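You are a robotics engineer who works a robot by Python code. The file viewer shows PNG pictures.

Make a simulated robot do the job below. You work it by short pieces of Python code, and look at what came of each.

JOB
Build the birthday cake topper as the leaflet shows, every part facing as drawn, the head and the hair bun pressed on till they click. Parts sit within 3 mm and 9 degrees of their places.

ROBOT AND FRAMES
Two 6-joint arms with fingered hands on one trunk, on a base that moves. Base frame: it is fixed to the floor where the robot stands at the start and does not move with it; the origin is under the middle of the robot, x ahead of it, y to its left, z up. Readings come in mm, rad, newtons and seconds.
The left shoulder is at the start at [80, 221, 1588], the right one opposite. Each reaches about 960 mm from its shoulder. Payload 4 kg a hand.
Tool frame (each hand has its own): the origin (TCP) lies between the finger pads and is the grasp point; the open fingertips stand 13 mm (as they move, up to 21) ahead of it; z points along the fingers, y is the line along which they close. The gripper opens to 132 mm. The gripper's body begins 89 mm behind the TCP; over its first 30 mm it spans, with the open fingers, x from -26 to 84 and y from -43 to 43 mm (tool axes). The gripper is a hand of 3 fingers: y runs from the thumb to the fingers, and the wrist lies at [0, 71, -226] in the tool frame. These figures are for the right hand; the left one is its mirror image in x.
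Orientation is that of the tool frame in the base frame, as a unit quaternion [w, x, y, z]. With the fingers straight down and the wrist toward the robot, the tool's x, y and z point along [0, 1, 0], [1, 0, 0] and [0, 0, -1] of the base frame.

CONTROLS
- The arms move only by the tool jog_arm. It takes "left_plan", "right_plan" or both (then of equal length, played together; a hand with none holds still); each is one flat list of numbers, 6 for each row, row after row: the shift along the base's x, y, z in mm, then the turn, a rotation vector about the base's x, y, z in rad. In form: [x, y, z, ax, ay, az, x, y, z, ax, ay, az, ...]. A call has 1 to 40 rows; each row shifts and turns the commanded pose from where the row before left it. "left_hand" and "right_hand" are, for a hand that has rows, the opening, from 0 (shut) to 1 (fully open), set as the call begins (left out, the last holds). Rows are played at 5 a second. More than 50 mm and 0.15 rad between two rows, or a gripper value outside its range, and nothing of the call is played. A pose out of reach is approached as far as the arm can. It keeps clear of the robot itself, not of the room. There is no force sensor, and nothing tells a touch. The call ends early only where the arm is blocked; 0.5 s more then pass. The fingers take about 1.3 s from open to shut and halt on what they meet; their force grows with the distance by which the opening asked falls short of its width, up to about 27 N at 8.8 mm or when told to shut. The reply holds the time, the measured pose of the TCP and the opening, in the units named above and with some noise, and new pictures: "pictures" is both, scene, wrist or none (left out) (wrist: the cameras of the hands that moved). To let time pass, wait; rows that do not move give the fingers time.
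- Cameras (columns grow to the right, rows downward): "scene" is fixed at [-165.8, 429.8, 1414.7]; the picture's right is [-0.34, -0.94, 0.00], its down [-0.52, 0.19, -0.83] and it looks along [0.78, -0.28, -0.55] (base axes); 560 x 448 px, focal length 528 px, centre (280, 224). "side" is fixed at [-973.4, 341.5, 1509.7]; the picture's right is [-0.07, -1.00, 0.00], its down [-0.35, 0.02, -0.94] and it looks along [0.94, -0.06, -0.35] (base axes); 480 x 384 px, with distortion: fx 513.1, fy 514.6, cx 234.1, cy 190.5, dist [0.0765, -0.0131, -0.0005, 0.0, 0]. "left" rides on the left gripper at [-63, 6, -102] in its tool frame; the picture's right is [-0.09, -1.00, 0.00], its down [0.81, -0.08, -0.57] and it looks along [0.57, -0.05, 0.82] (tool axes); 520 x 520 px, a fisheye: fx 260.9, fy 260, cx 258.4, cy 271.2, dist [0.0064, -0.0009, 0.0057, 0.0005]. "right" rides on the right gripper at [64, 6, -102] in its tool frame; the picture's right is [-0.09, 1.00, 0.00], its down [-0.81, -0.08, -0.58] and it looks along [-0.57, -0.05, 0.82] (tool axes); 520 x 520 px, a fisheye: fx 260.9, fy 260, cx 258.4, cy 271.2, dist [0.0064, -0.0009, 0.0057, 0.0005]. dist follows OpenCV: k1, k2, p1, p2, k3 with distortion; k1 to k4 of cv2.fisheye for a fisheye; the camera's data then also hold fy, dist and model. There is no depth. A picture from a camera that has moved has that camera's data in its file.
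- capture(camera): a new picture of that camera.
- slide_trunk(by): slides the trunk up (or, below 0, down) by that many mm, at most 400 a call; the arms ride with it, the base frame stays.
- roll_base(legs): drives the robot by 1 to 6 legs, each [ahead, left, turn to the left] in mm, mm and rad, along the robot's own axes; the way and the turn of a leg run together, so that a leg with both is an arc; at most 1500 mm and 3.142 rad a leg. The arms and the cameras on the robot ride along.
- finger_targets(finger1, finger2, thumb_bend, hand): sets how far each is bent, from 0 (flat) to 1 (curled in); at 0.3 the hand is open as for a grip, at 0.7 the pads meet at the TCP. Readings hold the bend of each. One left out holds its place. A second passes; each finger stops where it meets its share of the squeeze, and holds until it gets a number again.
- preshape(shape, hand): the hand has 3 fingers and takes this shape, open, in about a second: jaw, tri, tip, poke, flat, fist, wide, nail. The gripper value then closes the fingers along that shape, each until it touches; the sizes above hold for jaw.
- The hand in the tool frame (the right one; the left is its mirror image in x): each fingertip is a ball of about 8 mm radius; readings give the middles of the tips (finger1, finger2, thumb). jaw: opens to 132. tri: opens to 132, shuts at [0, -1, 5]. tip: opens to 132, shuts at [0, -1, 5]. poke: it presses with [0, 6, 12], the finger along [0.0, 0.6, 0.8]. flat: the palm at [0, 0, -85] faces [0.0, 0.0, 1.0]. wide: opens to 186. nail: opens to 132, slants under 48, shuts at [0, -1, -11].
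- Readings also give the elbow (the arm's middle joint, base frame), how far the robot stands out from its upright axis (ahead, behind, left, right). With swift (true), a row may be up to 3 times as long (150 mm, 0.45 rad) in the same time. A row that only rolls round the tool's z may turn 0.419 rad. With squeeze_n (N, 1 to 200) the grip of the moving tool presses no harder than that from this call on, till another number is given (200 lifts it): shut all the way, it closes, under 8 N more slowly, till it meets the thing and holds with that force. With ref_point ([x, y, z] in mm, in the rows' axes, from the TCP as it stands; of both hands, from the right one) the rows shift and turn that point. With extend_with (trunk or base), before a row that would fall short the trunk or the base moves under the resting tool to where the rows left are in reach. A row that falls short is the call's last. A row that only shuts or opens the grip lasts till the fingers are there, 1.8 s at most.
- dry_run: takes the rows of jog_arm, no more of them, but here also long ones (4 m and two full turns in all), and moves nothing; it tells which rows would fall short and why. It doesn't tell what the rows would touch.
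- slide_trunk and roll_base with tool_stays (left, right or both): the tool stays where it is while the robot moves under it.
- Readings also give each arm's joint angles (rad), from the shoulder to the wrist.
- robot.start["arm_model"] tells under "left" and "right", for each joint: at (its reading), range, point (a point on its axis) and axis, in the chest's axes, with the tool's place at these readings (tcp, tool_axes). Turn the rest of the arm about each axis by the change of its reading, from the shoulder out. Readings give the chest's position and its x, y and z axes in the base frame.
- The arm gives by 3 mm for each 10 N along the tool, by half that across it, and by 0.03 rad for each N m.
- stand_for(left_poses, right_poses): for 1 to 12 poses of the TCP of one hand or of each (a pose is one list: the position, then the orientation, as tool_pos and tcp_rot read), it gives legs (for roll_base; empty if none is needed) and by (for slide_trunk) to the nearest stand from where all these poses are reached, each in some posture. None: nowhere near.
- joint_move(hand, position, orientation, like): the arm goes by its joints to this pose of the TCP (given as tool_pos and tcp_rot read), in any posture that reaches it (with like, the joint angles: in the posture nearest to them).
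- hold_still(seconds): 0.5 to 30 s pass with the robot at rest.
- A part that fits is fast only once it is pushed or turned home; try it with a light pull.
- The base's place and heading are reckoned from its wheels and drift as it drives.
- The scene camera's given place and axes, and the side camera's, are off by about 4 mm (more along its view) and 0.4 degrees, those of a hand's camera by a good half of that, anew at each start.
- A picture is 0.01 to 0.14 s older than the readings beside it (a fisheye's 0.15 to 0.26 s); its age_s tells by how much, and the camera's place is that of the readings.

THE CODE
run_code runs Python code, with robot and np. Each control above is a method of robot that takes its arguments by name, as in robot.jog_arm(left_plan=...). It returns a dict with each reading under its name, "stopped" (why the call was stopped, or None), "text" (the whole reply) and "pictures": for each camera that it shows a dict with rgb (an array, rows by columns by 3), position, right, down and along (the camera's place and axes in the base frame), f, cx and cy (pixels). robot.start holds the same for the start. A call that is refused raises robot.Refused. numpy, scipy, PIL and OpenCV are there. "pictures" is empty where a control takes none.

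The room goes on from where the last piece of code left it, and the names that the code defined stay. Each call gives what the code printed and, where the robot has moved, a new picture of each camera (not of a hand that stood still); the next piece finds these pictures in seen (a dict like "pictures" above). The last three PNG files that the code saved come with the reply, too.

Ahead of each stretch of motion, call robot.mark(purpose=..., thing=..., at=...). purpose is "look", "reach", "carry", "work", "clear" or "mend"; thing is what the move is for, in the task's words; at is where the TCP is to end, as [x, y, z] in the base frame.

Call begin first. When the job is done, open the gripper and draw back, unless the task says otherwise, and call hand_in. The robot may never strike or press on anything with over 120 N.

Request:
begin()

```text
The code runs in /workdir/runs/start0.
clock: 0.0
left_tool_pos: [728.7, 221.2, 1056.4]
left_tcp_rot: [0.175, 0.685, 0.686, 0.174]
left_opening: 131.8
left_shape: jaw
left_bend: [0.3, 0.3, 0.3]
left_fingertips: [[-11.9, 74.2, 5.4], [12.3, 73.7, 5.3], [0.7, -74.7, 4.0]]
left_joint angles: [0.0, 0.639, 0.0, 0.991, 0.0, -1.826, 0.0]
left_elbow: [331.7, 220.9, 1309.1]
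right_tool_pos: [623.4, -122.5, 1006.9]
right_tcp_rot: [-0.001, 0.707, 0.707, -0.001]
right_opening: 132.0
right_shape: jaw
right_bend: [0.3, 0.3, 0.3]
right_fingertips: [[12.6, 73.9, 4.8], [-11.4, 74.4, 5.3], [-0.1, -74.9, 3.6]]
right_joint angles: [-0.161, 0.792, 0.0, 0.546, 0.113, -2.026, 0.173]
right_elbow: [368.9, -174.7, 1351.3]
trunk travel left (down, up): [-840.0, 0.0]
robot x, y, heading: [-1.7, -1.4, -0.0]
stands out: [807.0, 290.0, 293.0, 303.0]
chest position: [6.5, -0.5, 1587.8]
chest axes: [[1.0, 0.0, -0.0037], [0.0, 1.0, -0.0003], [0.0037, 0.0003, 1.0]]
at 0 s; pictures: scene, right, left, side
```

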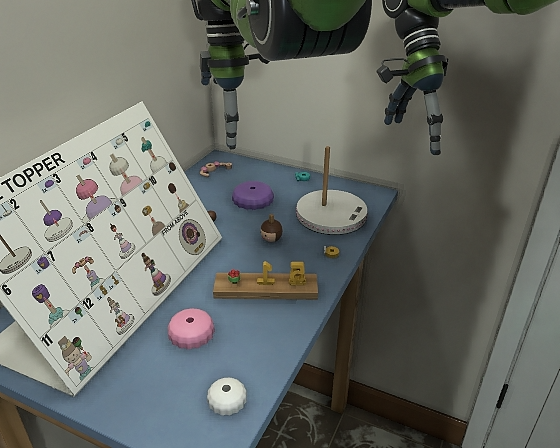

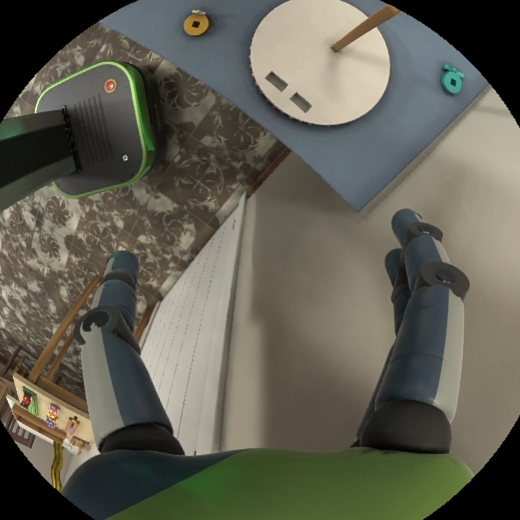

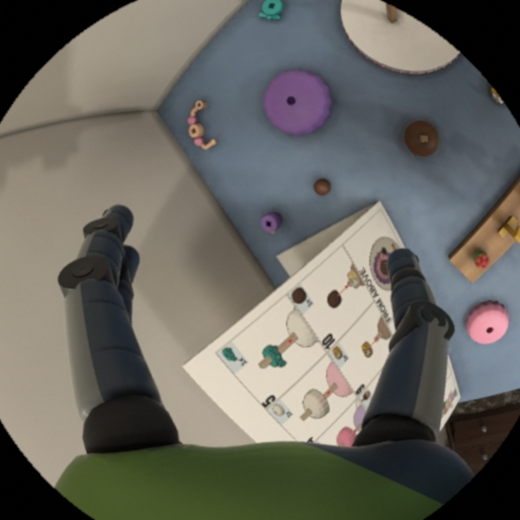

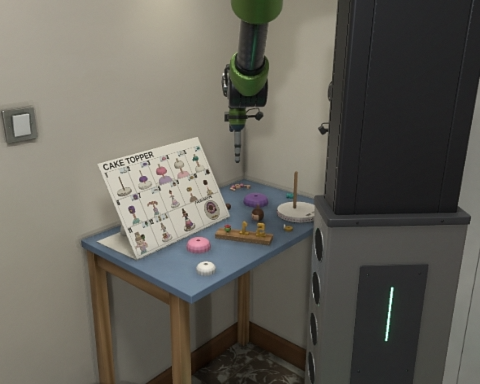

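```python
import cv2, pickle
from PIL import Image
S=robot.start
print(S.keys())
for k,v in S['pictures'].items():
    print(k,{a:(b if a!='rgb' else b.shape) for a,b in v.items()})
print(S['arm_model'])
def crop(img,box,s,name):
    x0,y0,x1,y1=box
    im=cv2.resize(img[y0:y1,x0:x1],None,fx=s,fy=s,interpolation=cv2.INTER_CUBIC)
    Image.fromarray(im).save(name)
P=S['pictures']
crop(P['scene']['rgb'],(0,90,240,410),4,'a.png')
crop(P['scene']['rgb'],(160,130,400,430),4,'b.png')
crop(P['side']['rgb'],(80,130,330,300),5,'c.png')
```

```text
dict_keys(['stopped', 'text', 'clock', 'left_tool_pos', 'left_tcp_rot', 'left_opening', 'left_shape', 'left_bend', 'left_fingertips', 'left_joint angles', 'left_elbow', 'right_tool_pos', 'right_tcp_rot', 'right_opening', 'right_shape', 'right_bend', 'right_fingertips', 'right_joint angles', 'right_elbow', 'trunk travel left (down, up)', 'robot x, y, heading', 'stands out', 'chest position', 'chest axes', 'pictures', 'arm_model'])
scene {'position': array([-165.8,  429.8, 1414.7]), 'right': array([-0.3391, -0.9407,  0.    ]), 'down': array([-0.5201,  0.1875, -0.8333]), 'along': array([ 0.7839, -0.2826, -0.5529]), 'f': 527.7, 'cx': 280.0, 'cy': 224.0, 'age_s': 0.063, 'rgb': (448, 560, 3)}
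right {'position': array([ 629.1,  -58.2, 1108.4]), 'right': array([ 0.9956, -0.0935, -0.0024]), 'down': array([-0.075 , -0.8141,  0.5757]), 'along': array([-0.0558, -0.5731, -0.8176]), 'f': 260.9, 'cx': 258.4, 'cy': 271.2, 'fy': 260.0, 'dist': array([ 0.0064, -0.0009,  0.0057,  0.0005]), 'model': 'fisheye', 'age_s': 0.248, 'rgb': (520, 520, 3)}
left {'position': array([ 684. ,  157.4, 1147.4]), 'right': array([-0.8751, -0.0927, -0.475 ]), 'down': array([-0.3406,  0.8152,  0.4684]), 'along': array([ 0.3438,  0.5717, -0.7449]), 'f': 260.9, 'cx': 258.4, 'cy': 271.2, 'fy': 260.0, 'dist': array([ 0.0064, -0.0009,  0.0057,  0.0005]), 'model': 'fisheye', 'age_s': 0.232, 'rgb': (520, 520, 3)}
side {'position': array([-973.4,  341.5, 1509.7]), 'right': array([-0.0655, -0.9979,  0.    ]), 'down': array([-0.3466,  0.0228, -0.9377]), 'along': array([ 0.9357, -0.0615, -0.3474]), 'f': 513.1, 'cx': 234.1, 'cy': 190.5, 'fy': 514.6, 'dist': array([ 0.0765, -0.0131, -0.0005,  0.    ,  0.    ]), 'model': 'radial', 'age_s': 0.116, 'rgb': (384, 480, 3)}
{'left': {'at': [0.0, 0.63897, 0.0, 0.99082, 0.0, -1.82509, 0.0], 'range': [[-1.8675, 1.8675], [-1.15192, 2.16421], [0.0, 0.0], [0.03491, 2.56563], [-2.86234, 2.86234], [-2.00713, 2.00713], [-3.00197, 3.00197]], 'point': [[73.7, 220.3, 104.1], [74.1, 220.4, 0.5], [141.5, 220.4, -89.6], [329.2, 220.4, -277.0], [440.8, 220.5, -308.0], [672.9, 220.4, -293.5], [659.6, 220.5, -362.2]], 'axis': [[-0.0037, -0.0003, 1.0], [0.0, -1.0, -0.0003], [0.0, 0.0, 0.0], [0.0, -1.0, -0.0003], [-0.998, 0.0, -0.0625], [0.0, -1.0, -0.0003], [0.1906, -0.0003, 0.9817]], 'slides': [False, False, False, False, False, False, False], 'tcp': [720.5, 220.5, -525.0], 'tool_axes': [[0.0, 1.0, 0.0003], [0.8745, -0.0002, 0.485], [0.485, 0.0003, -0.8745]]}, 'right': {'at': [-0.15987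, 0.79186, 0.0, 0.54611, 0.1138, -2.02563, 0.17331], 'range': [[-1.8675, 1.8675], [-1.15192, 2.16421], [0.0, 0.0], [0.03491, 2.56563], [-2.86234, 2.86234], [-2.00713, 2.00713], [-3.00197, 3.00197]], 'point': [[73.7, -221.3, 104.0], [74.1, -221.3, 0.4], [153.4, -208.5, -78.4], [364.7, -174.5, -235.0], [461.5, -158.9, -296.8], [685.1, -122.8, -349.6], [640.4, -122.8, -403.5]], 'axis': [[0.0037, 0.0003, -1.0], [0.1593, -0.9872, 0.0003], [0.0, 0.0, 0.0], [0.1593, -0.9872, 0.0003], [0.9615, 0.155, -0.2271], [0.1328, -0.985, -0.1103], [-0.6387, 0.0001, -0.7695]], 'slides': [False, False, False, False, False, False, False], 'tcp': [615.6, -122.8, -575.6], 'tool_axes': [[-0.0001, 1.0, 0.0002], [1.0, 0.0001, 0.0053], [0.0053, 0.0002, -1.0]]}}
at 0 s; pictures: a.png, b.png, c.png
```

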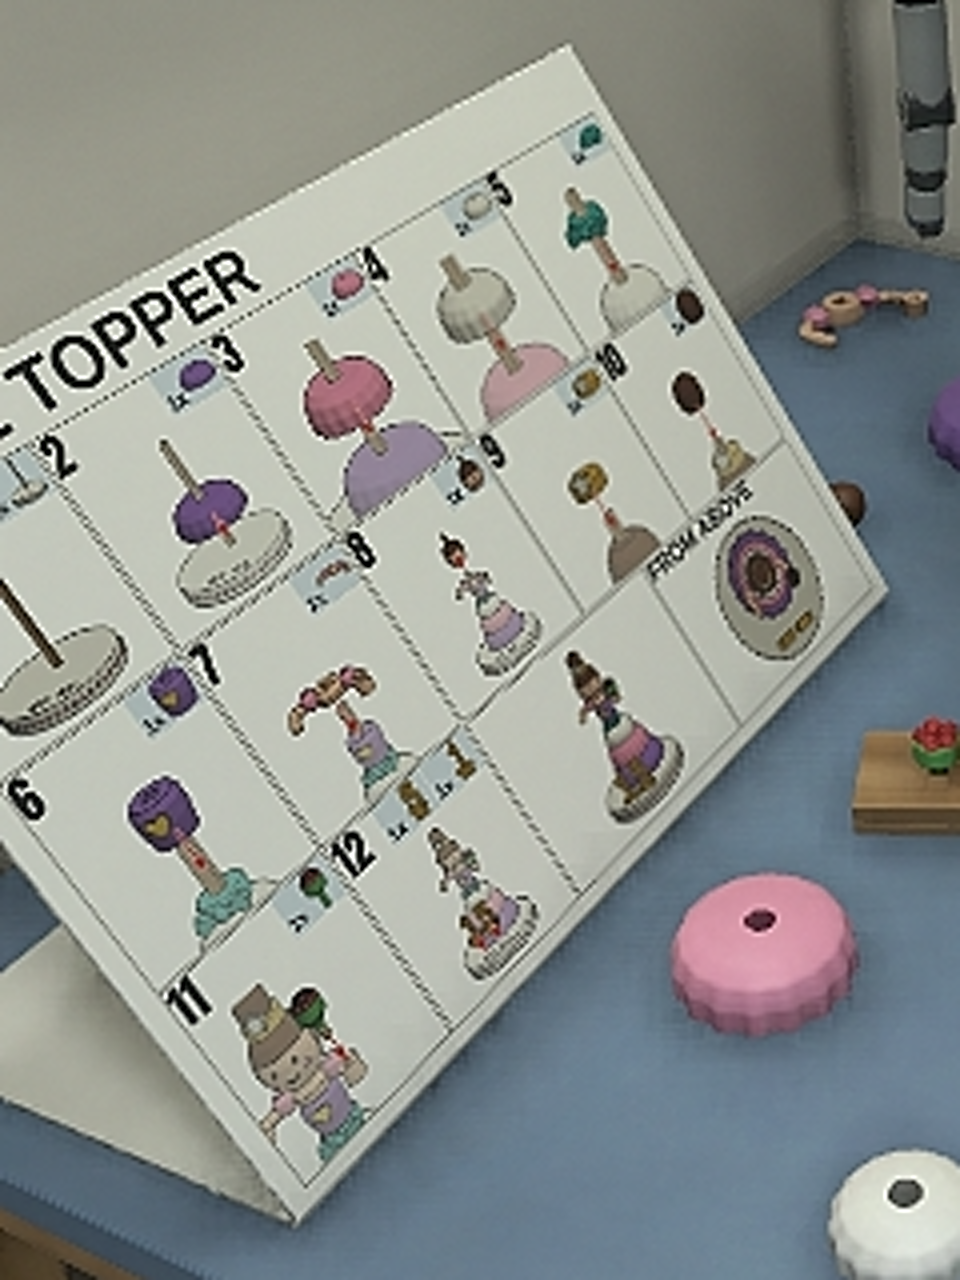

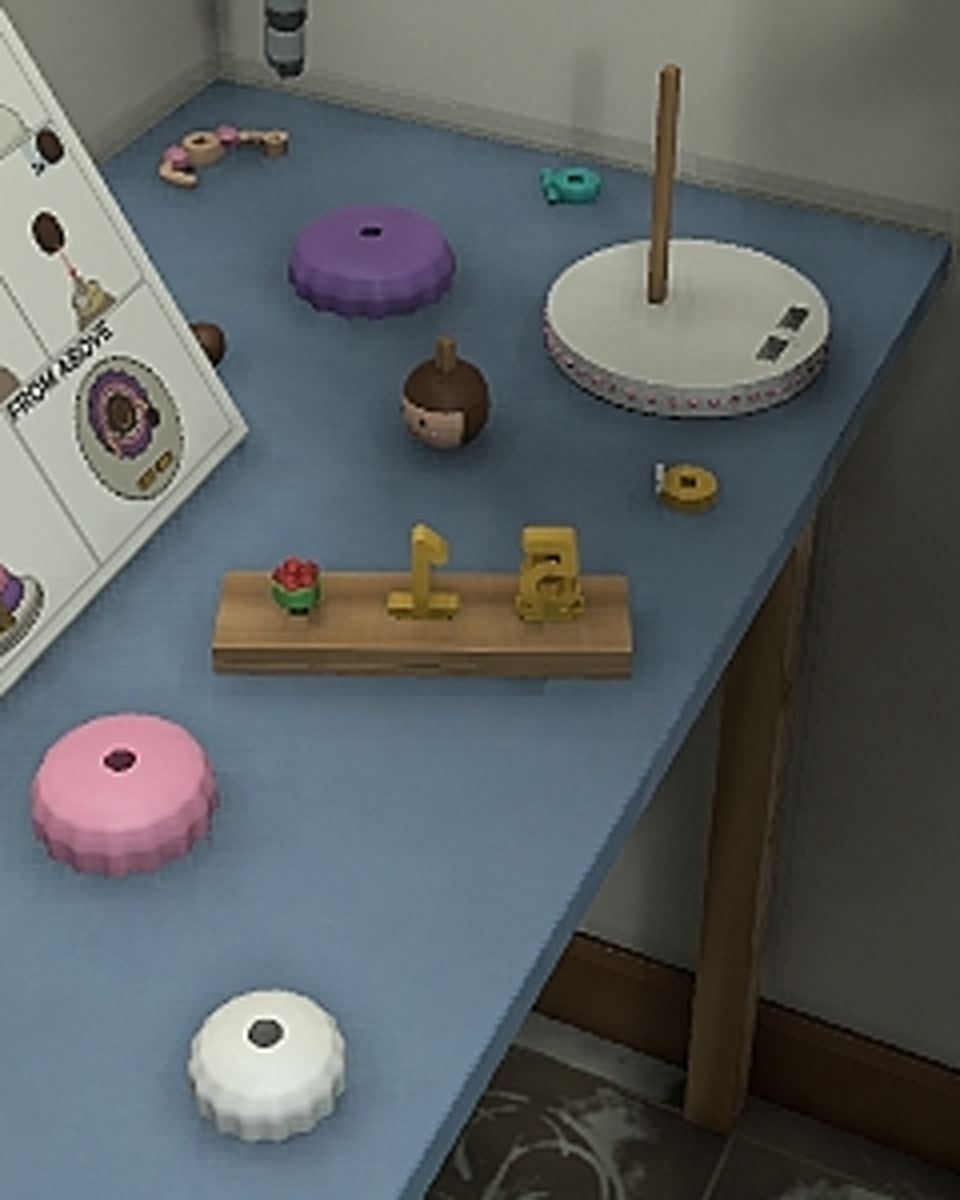

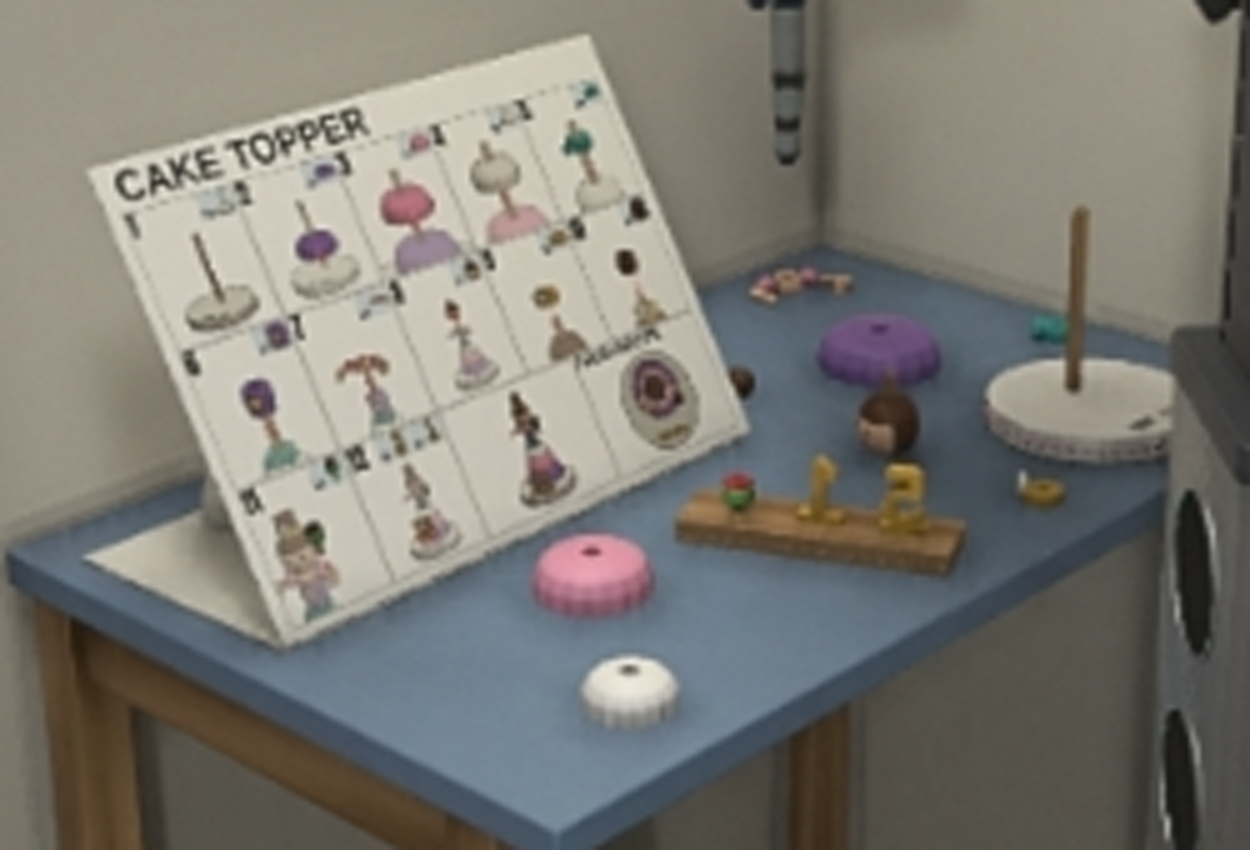

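```python
def cap(cam,n=1):
    acc=None
    for i in range(n):
        r=robot.capture(camera=cam)
        p=r['pictures'][cam]
        acc=p['rgb'].astype(float) if acc is None else acc+p['rgb']
    p=dict(p); p['rgb']=np.clip(acc/n+.5,0,255).astype(np.uint8)
    return p
import time
t=time.time()
P0={c:cap(c,6) for c in ['scene','side','left','right']}
print(time.time()-t)
print(robot.capture(camera='scene')['text'])
crop(P0['left']['rgb'],(170,0,520,260),4,'a.png')
crop(P0['left']['rgb'],(170,190,520,450),4,'b.png')
crop(P0['right']['rgb'],(160,0,500,220),4,'c.png')
```

```text
22.058124780654907
taken
at 0 s; pictures: a.png, b.png, c.png
```

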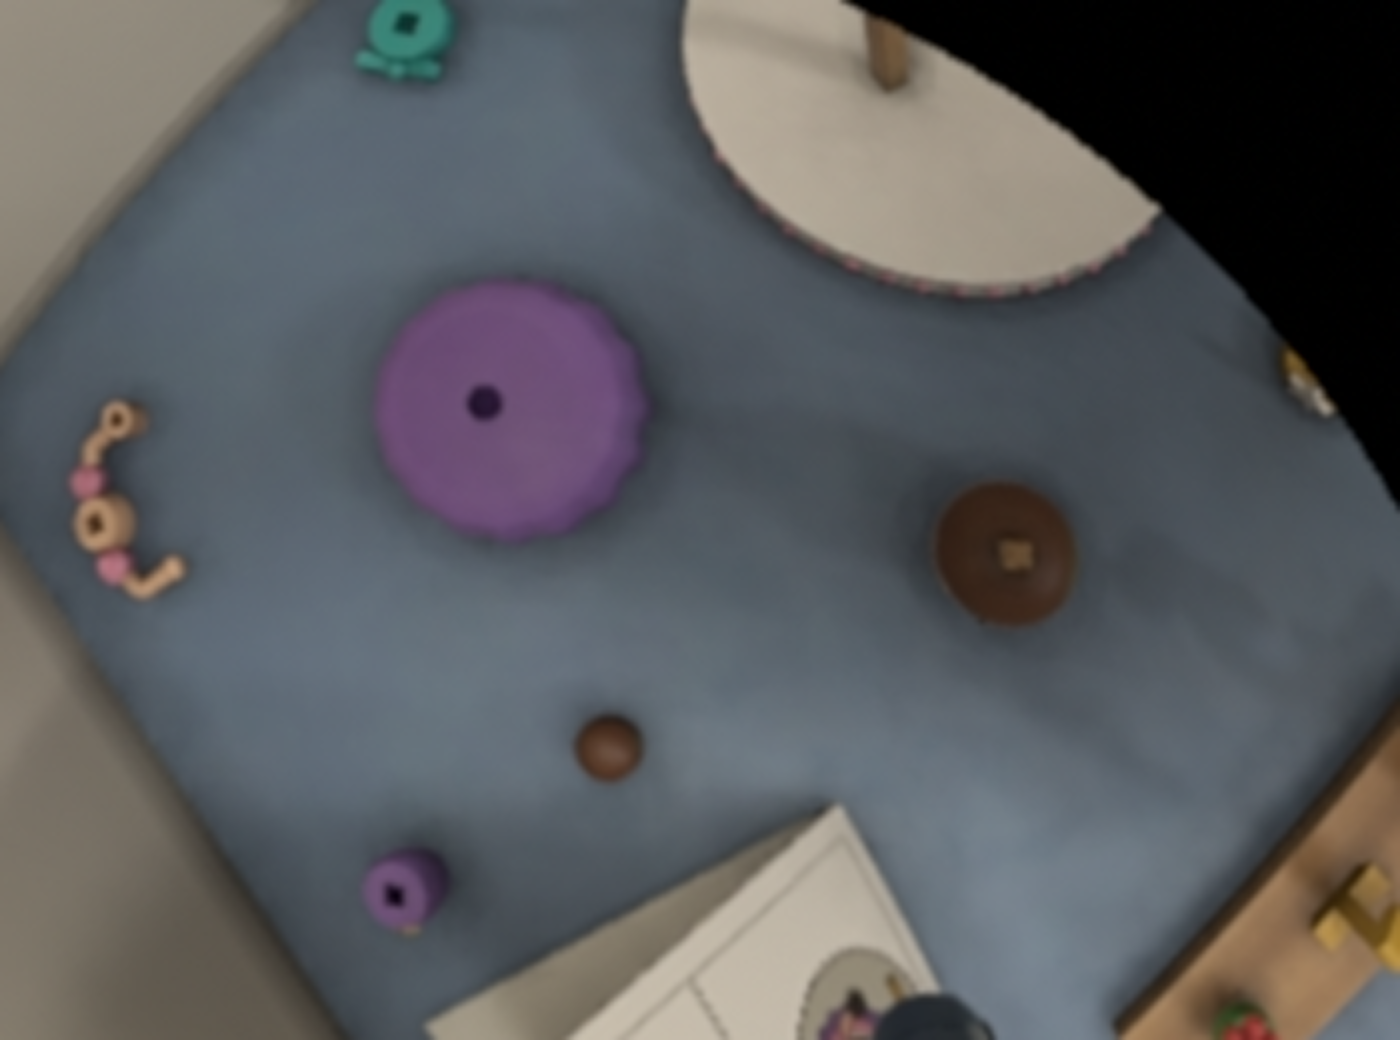

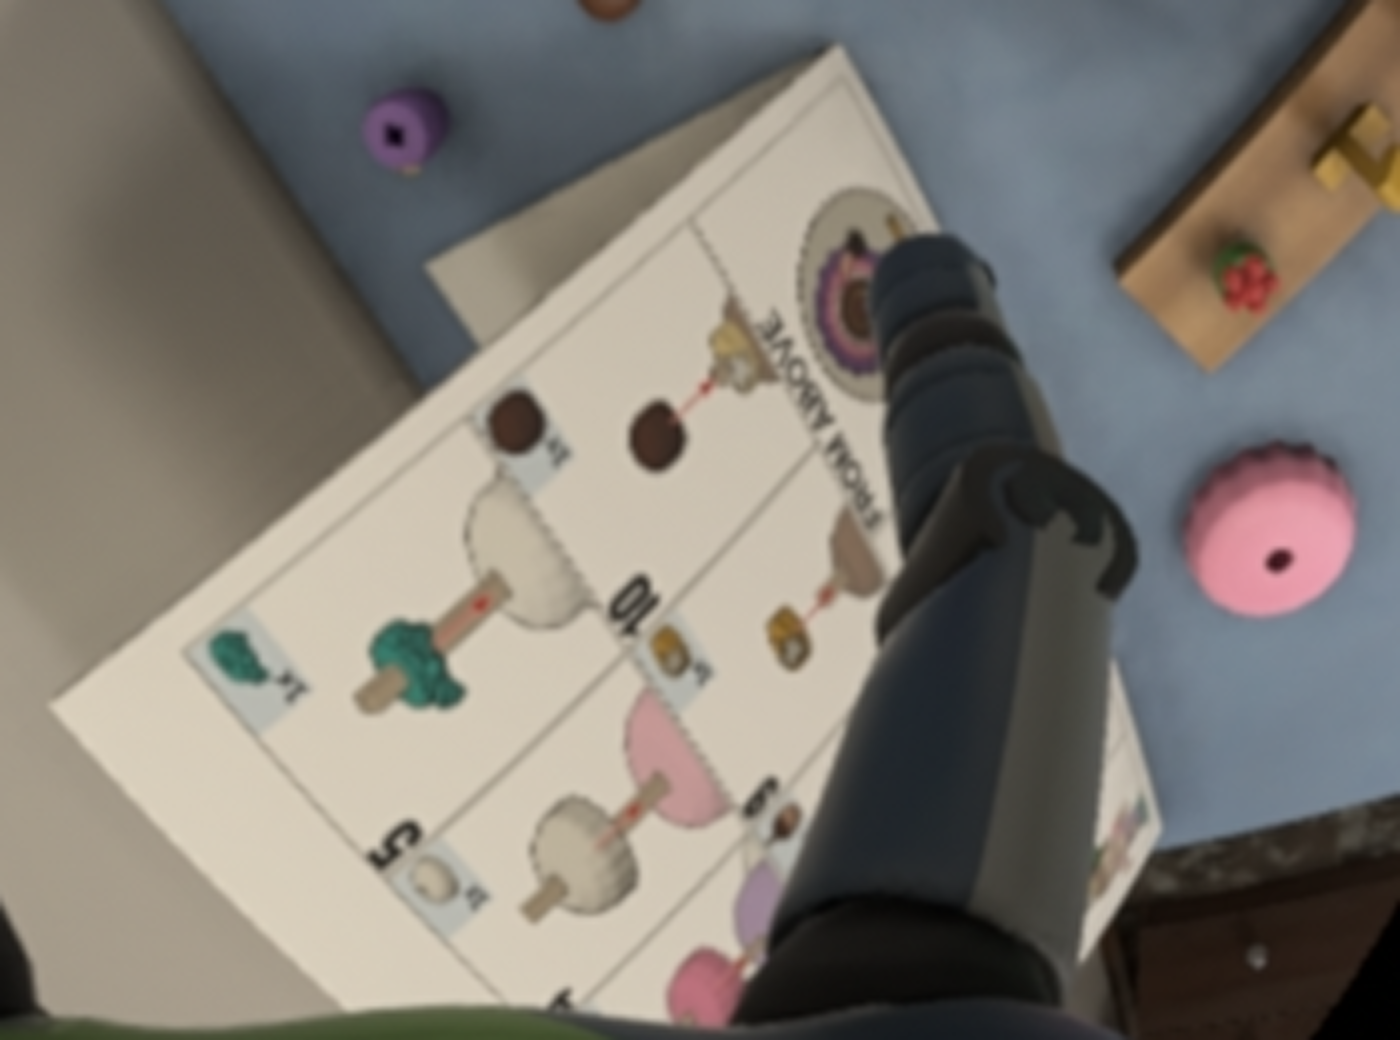

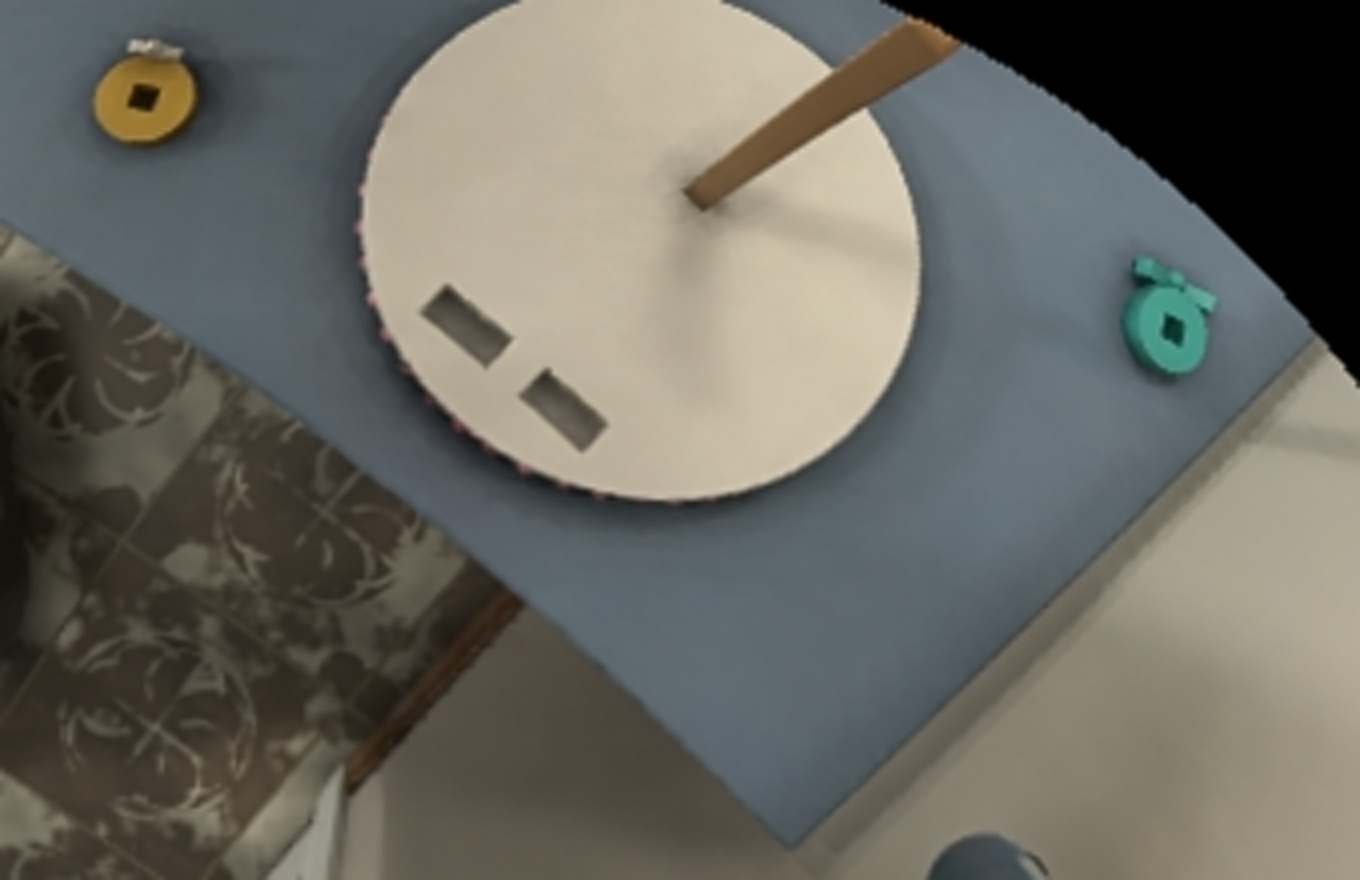

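```python
lib = r'''
import numpy as np, cv2
from PIL import Image
from scipy.spatial.transform import Rotation as Rot
def camR(p): return np.array([p['right'],p['down'],p['along']],float)
def proj(p,X):
    X=np.asarray(X,float); sh=X.shape[:-1]
    c=(X.reshape(-1,3)-p['position'])@camR(p).T
    fx=p['f']; fy=p.get('fy',fx); m=p.get('model')
    if m=='fisheye':
        r=np.hypot(c[:,0],c[:,1])+1e-12; th=np.arctan2(r,c[:,2]); k=p['dist']
        td=th*(1+k[0]*th**2+k[1]*th**4+k[2]*th**6+k[3]*th**8)
        x=c[:,0]/r*td; y=c[:,1]/r*td
    else:
        x=c[:,0]/c[:,2]; y=c[:,1]/c[:,2]
        if m=='radial':
            k=p['dist']; r2=x*x+y*y; g=1+k[0]*r2+k[1]*r2**2+k[4]*r2**3
            x,y=x*g+2*k[2]*x*y+k[3]*(r2+2*x*x), y*g+k[2]*(r2+2*y*y)+2*k[3]*x*y
    return np.stack([fx*x+p['cx'],fy*y+p['cy']],-1).reshape(sh+(2,))
def ray(p,uv):
    uv=np.asarray(uv,float); sh=uv.shape[:-1]; uv=uv.reshape(-1,2)
    fx=p['f']; fy=p.get('fy',fx); m=p.get('model')
    x=(uv[:,0]-p['cx'])/fx; y=(uv[:,1]-p['cy'])/fy
    if m=='fisheye':
        td=np.hypot(x,y)+1e-12; th=td.copy(); k=p['dist']
        for i in range(15): th=td/(1+k[0]*th**2+k[1]*th**4+k[2]*th**6+k[3]*th**8)
        c=np.stack([x/td*np.sin(th),y/td*np.sin(th),np.cos(th)],-1)
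    else:
        if m=='radial':
            k=p['dist']; x0,y0=x.copy(),y.copy()
            for i in range(15):
                r2=x*x+y*y; g=1+k[0]*r2+k[1]*r2**2+k[4]*r2**3
                x,y=(x0-2*k[2]*x*y-k[3]*(r2+2*x*x))/g,(y0-k[2]*(r2+2*y*y)-2*k[3]*x*y)/g
        c=np.stack([x,y,np.ones_like(x)],-1); c/=np.linalg.norm(c,axis=1)[:,None]
    d=c@camR(p); d/=np.linalg.norm(d,axis=1)[:,None]
    return d.reshape(sh+(3,))
def onz(p,uv,z):
    d=ray(p,uv); t=(z-p['position'][2])/d[...,2]
    return p['position']+d*t[...,None]
def tri(obs):
    A=np.zeros((3,3)); b=np.zeros(3)
    for p,uv in obs:
        d=ray(p,uv); M=np.eye(3)-np.outer(d,d); A+=M; b+=M@p['position']
    X=np.linalg.solve(A,b)
    return X,[np.round(proj(p,X)-np.array(uv),1) for p,uv in obs]
def sample(p,X):
    uv=proj(p,X).astype(np.float32)
    return cv2.remap(p['rgb'],uv[...,0],uv[...,1],cv2.INTER_CUBIC)
def ortho(p,c,z,half,s,grid=10):
    # picture: up = +x, left = +y
    n=int(2*half*s); a=(np.arange(n)-(n-1)/2)/s
    X=np.stack([c[0]-a[:,None]+0*a[None],c[1]-a[None]+0*a[:,None],np.full((n,n),float(z))],-1)
    im=sample(p,X).copy()
    if grid:
        for g in np.arange(np.ceil((c[0]-half)/grid)*grid,c[0]+half,grid):
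            r=int(round((c[0]-g)*s+(n-1)/2)); cv2.line(im,(0,r),(8,r),(255,255,0),1); cv2.putText(im,'%d'%g,(10,r+4),0,0.4,(255,255,0),1)
        for g in np.arange(np.ceil((c[1]-half)/grid)*grid,c[1]+half,grid):
            r=int(round((c[1]-g)*s+(n-1)/2)); cv2.line(im,(r,0),(r,8),(255,255,0),1); cv2.putText(im,'%d'%g,(r-12,22),0,0.4,(255,255,0),1)
    return im
def save(im,name): Image.fromarray(np.ascontiguousarray(im)).save(name)
def q2R(q): return Rot.from_quat([q[1],q[2],q[3],q[0]]).as_matrix()
def R2q(R):
    q=Rot.from_matrix(R).as_quat(); return [q[3],q[0],q[1],q[2]]
def zoom(p,c,half,s,grid=10):
    # enlarged crop round pixel c with ticks in true pixel coordinates
    n=int(2*half*s); a=(np.arange(n)-(n-1)/2)/s
    u=(c[0]+a[None]+0*a[:,None]).astype(np.float32); v=(c[1]+a[:,None]+0*a[None]).astype(np.float32)
    im=cv2.remap(p['rgb'],u,v,cv2.INTER_CUBIC)
    if grid:
        for g in np.arange(np.ceil((c[1]-half)/grid)*grid,c[1]+half,grid):
            r=int(round((g-c[1])*s+(n-1)/2)); cv2.line(im,(0,r),(8,r),(255,255,0),1); cv2.putText(im,'%d'%g,(10,r+4),0,0.4,(255,255,0),1)
        for g in np.arange(np.ceil((c[0]-half)/grid)*grid,c[0]+half,grid):
            r=int(round((g-c[0])*s+(n-1)/2)); cv2.line(im,(r,0),(r,8),(255,255,0),1); cv2.putText(im,'%d'%g,(r-12,22),0,0.4,(255,255,0),1)
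    return im
'''
open('lib.py','w').write(lib); exec(lib)
np.set_printoptions(precision=2,suppress=True,linewidth=160)
def cc(x,y,x0,y0,s): return ((x+.5)/s-.5+x0,(y+.5)/s-.5+y0)
sc,sd,L,R=P0['scene'],P0['side'],P0['left'],P0['right']
pts={
'teal':[(sc,cc(575,179,160,130,4)),(L,cc(406,23,170,0,4)),(R,cc(1173,329,160,0,4))],
'tiara':[(sc,cc(688,482,160,130,4)),(R,cc(143,96,160,0,4)),(sd,cc(1043,486,80,130,5))],
'purple':[(sc,cc(371,231,160,130,4)),(L,cc(484,402,170,0,4)),(sd,cc(880,328,80,130,5))],
'pink':[(sc,cc(120,760,160,130,4)),(L,cc(1279,560,170,190,4)),(sd,cc(592,551,80,130,5))],
'white':[(sc,cc(265,1032,160,130,4)),(sd,cc(630,669,80,130,5))],
'headpeg':[(sc,cc(446,340,160,130,4)),(L,cc(1017,555,170,0,4))],
'arms':[(sc,cc(201,141,160,130,4)),(L,cc(95,524,170,0,4))],
'hand':[(sc,cc(277,136,160,130,4)),(L,cc(116,419,170,0,4))],
'postfoot':[(sc,cc(657,299,160,130,4)),(L,cc(888,78,170,0,4)),(R,cc(702,194,160,0,4))],
'posttop':[(sc,cc(671,68,160,130,4)),(sd,cc(1080,209,80,130,5)),(R,cc(940,25,160,0,4))],
'slot1':[(sc,cc(773,348,160,130,4)),(R,cc(466,325,160,0,4))],
'slot2':[(sc,cc(794,318,160,130,4)),(R,cc(564,410,160,0,4))],
'corner':[(sc,cc(950,240,160,130,4)),(R,cc(793,848,160,0,4))],
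'leafBR':[(sc,cc(248,430,160,130,4)),(L,cc(838,803,170,0,4)),(sd,cc(750,432,80,130,5))],
'leafTR':[(sc,cc(570,43,0,90,4)),(L,cc(50,705,170,190,4)),(sd,cc(589,34,80,130,5))],
'leafBL':[(sc,cc(297,1222,0,90,4)),(L,cc(1162,830,170,190,4)),(sd,cc(285,645,80,130,5))],
'bouq':[(sc,cc(296,570,160,130,4)),(L,cc(1250,285,170,190,4))],
'bun':[(sc,cc(203,343,160,130,4)),(L,cc(609,747,170,0,4))],
}
for k,o in pts.items(): print(k,*tri(o))
```

```text
teal [867.03  -4.48 813.72] [array([1. , 0.5]), array([-2.6, -0.6]), array([-1.4, -2. ])]
tiara [572.92  57.53 805.35] [array([-0.1,  1.7]), array([ 0.7, -1.1]), array([ 0.6, -0.7])]
purple [815.41 140.46 829.16] [array([0.4, 2.2]), array([-1.4,  2. ]), array([ 0.8, -1.1])]
pink [454.89 355.85 824.31] [array([1.2, 2.6]), array([-2.1,  1.7]), array([ 0.9, -0.9])]
white [322.65 335.95 811.35] [array([-0.8,  0.5]), array([ 0.5, -0.1])]
headpeg [655.17 150.65 861.5 ] [array([ 0.8, -0. ]), array([-0.7,  1.2])]
arms [978.86 196.23 819.58] [array([1.4, 0.6]), array([-1.3,  1.7])]
hand [966.97 152.04 821.92] [array([1. , 0.3]), array([-0.9,  1.4])]
postfoot [711.13  12.22 822.68] [array([0.6, 0.5]), array([-2.2, -1.6]), array([-1.7, -2. ])]
posttop [714.72  12.7  952.71] [array([-0.8,  2.4]), array([ 0.8, -1.1]), array([ 1. , -0.8])]
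slot1 [649.73 -25.81 821.31] [array([0.3, 0.1]), array([ 0.3, -0.5])]
slot2 [673.3  -50.1  820.68] [array([0.4, 0.1]), array([ 0.4, -0.6])]
corner [ 747.03 -189.56  801.69] [array([0.1, 0. ]), array([ 0.1, -0.1])]
leafBR [685.46 245.62 803.49] [array([0.8, 2.9]), array([-2. ,  1.9]), array([ 0.8, -1.2])]
leafTR [ 788.35  353.07 1063.95] [array([0.2, 4. ]), array([-3.8,  2.3]), array([ 0.5, -0.9])]
leafBL [381.96 535.45 804.51] [array([1.9, 3.2]), array([-1.8,  1.3]), array([ 0.6, -0.7])]
bouq [534.54 259.67 838.68] [array([1.7, 0.2]), array([-1.5,  1.8])]
bun [761.98 247.16 814.94] [array([1.8, 0.5]), array([-1.7,  2.3])]
at 0 s; pictures: none, as the robot has not moved
```

```python
BR=np.array([685.46,245.62,803.49]); TR=np.array([788.35,353.07,1063.95]); BL=np.array([381.96,535.45,804.51]); TL=BL+TR-BR
print(np.linalg.norm(BR-BL),np.linalg.norm(TR-BR),TL)
def leaf(p,u0,u1,v0,v1,s):
    ex=(TR-TL)/np.linalg.norm(TR-TL); ey=(BL-TL)/np.linalg.norm(BL-TL)
    u=np.arange(u0,u1,1/s); v=np.arange(v0,v1,1/s)
    X=TL+u[None,:,None]*ex+v[:,None,None]*ey
    return sample(p,X)
save(leaf(sc,-10,430,-10,310,3.2),'a.png')
save(leaf(L,200,430,-10,310,4),'b.png')
save(leaf(sc,160,430,190,310,5.5),'c.png')
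```

```text
419.6602426963985 299.9521065103561 [ 484.85  642.9  1064.97]
at 0 s; pictures: a.png, b.png, c.png
```

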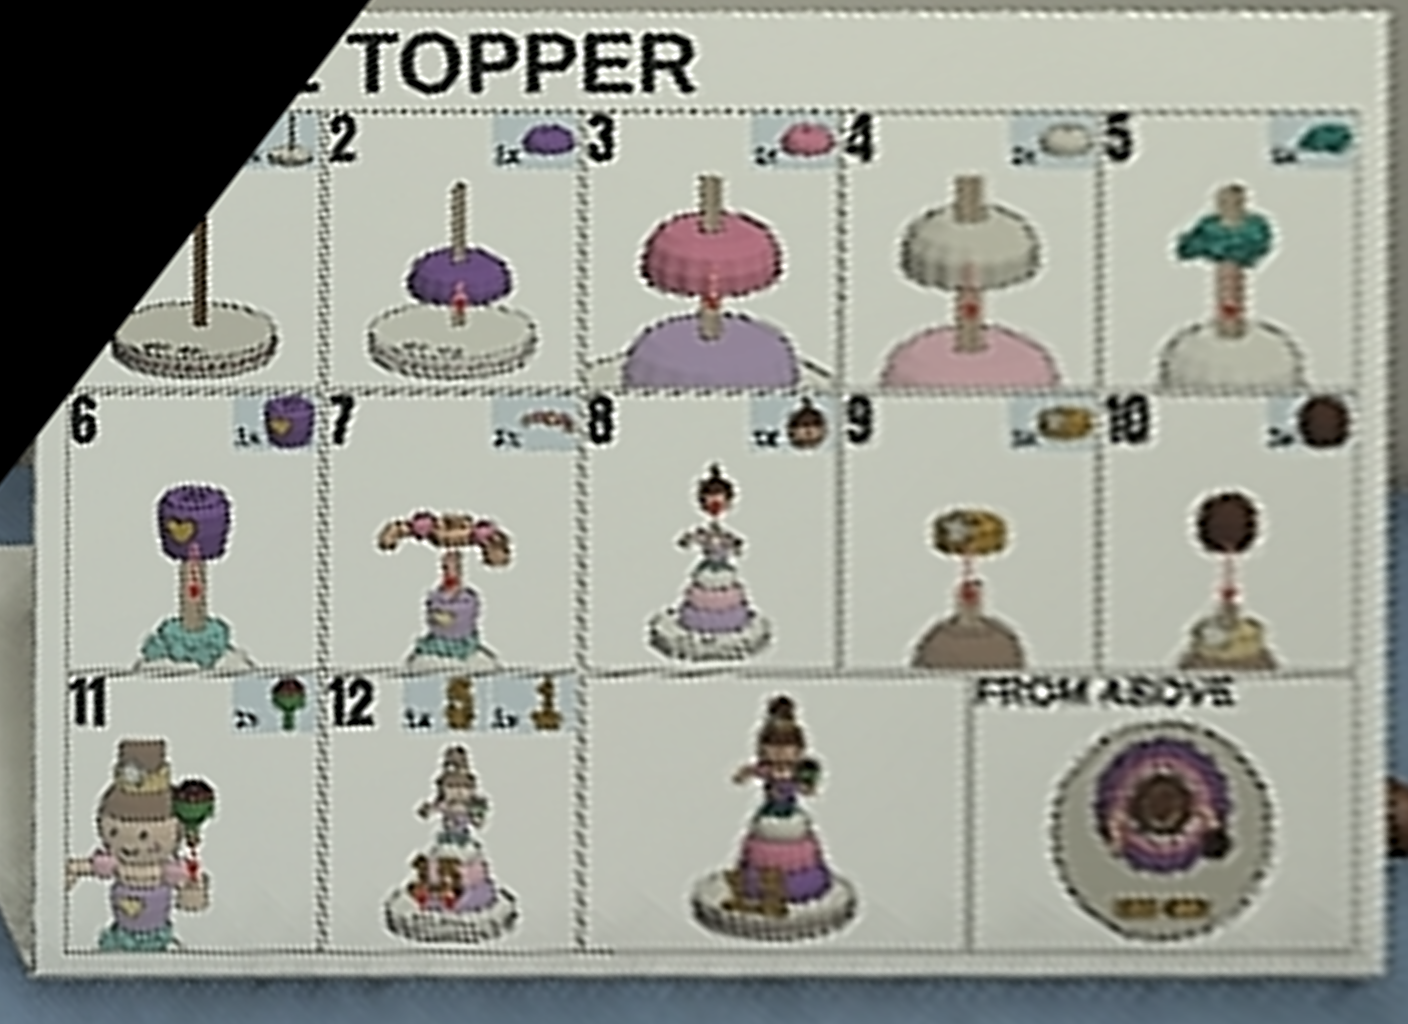

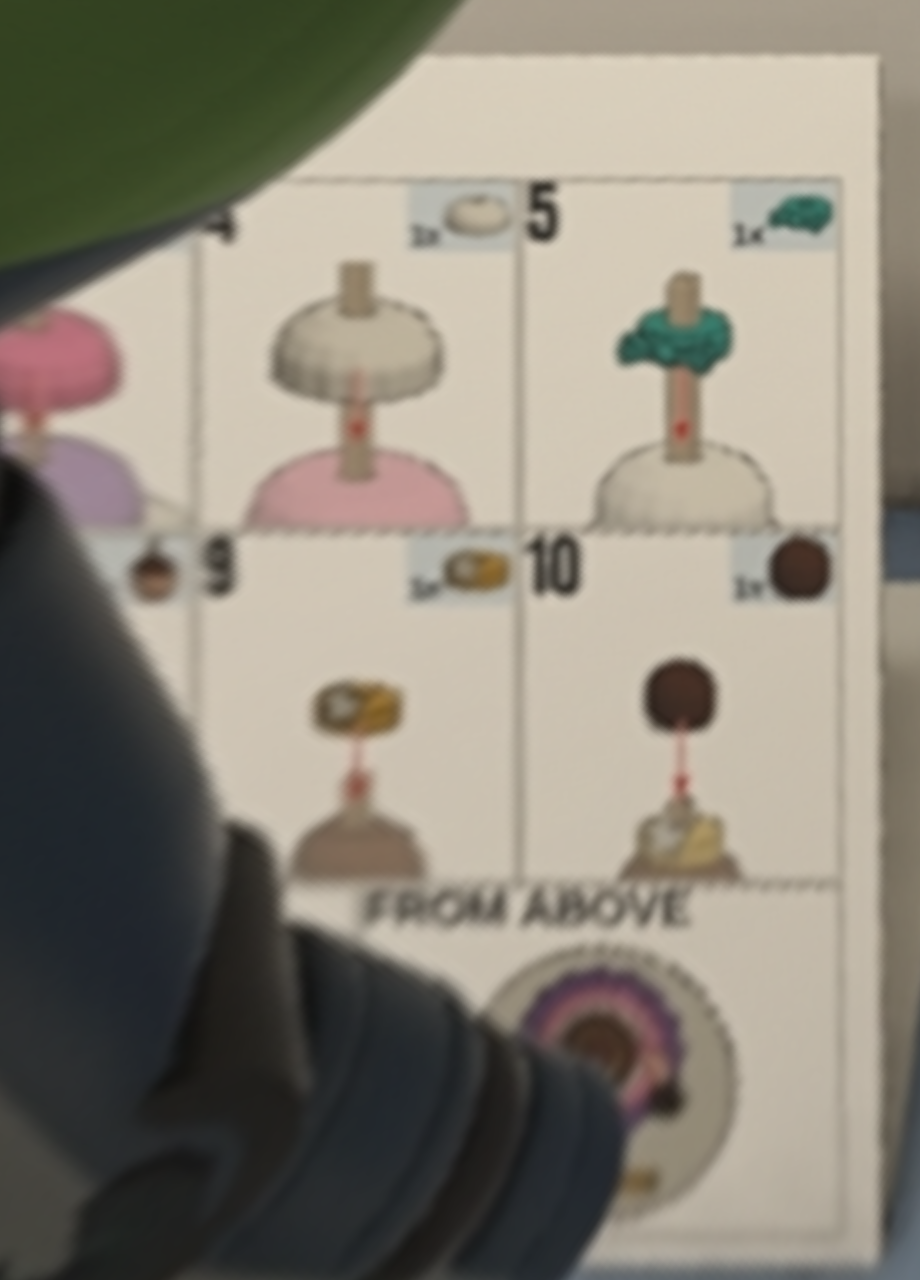

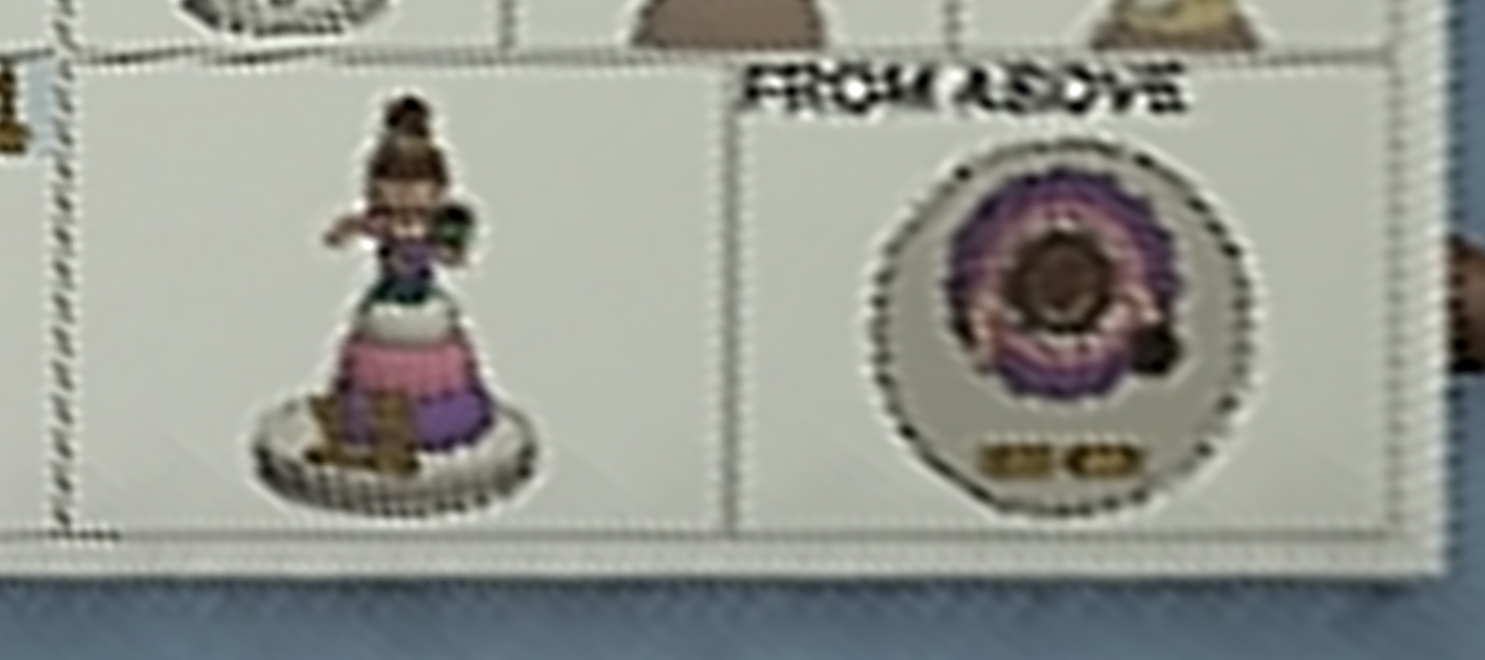

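```python
save(ortho(sc,(650,230),801,460,1.2,50),'a.png')
save(ortho(L,(750,230),801,350,1.6,50),'b.png')
save(ortho(R,(700,0),821,200,2.8,50),'c.png')
```

```text
at 0 s; pictures: a.png, b.png, c.png
```

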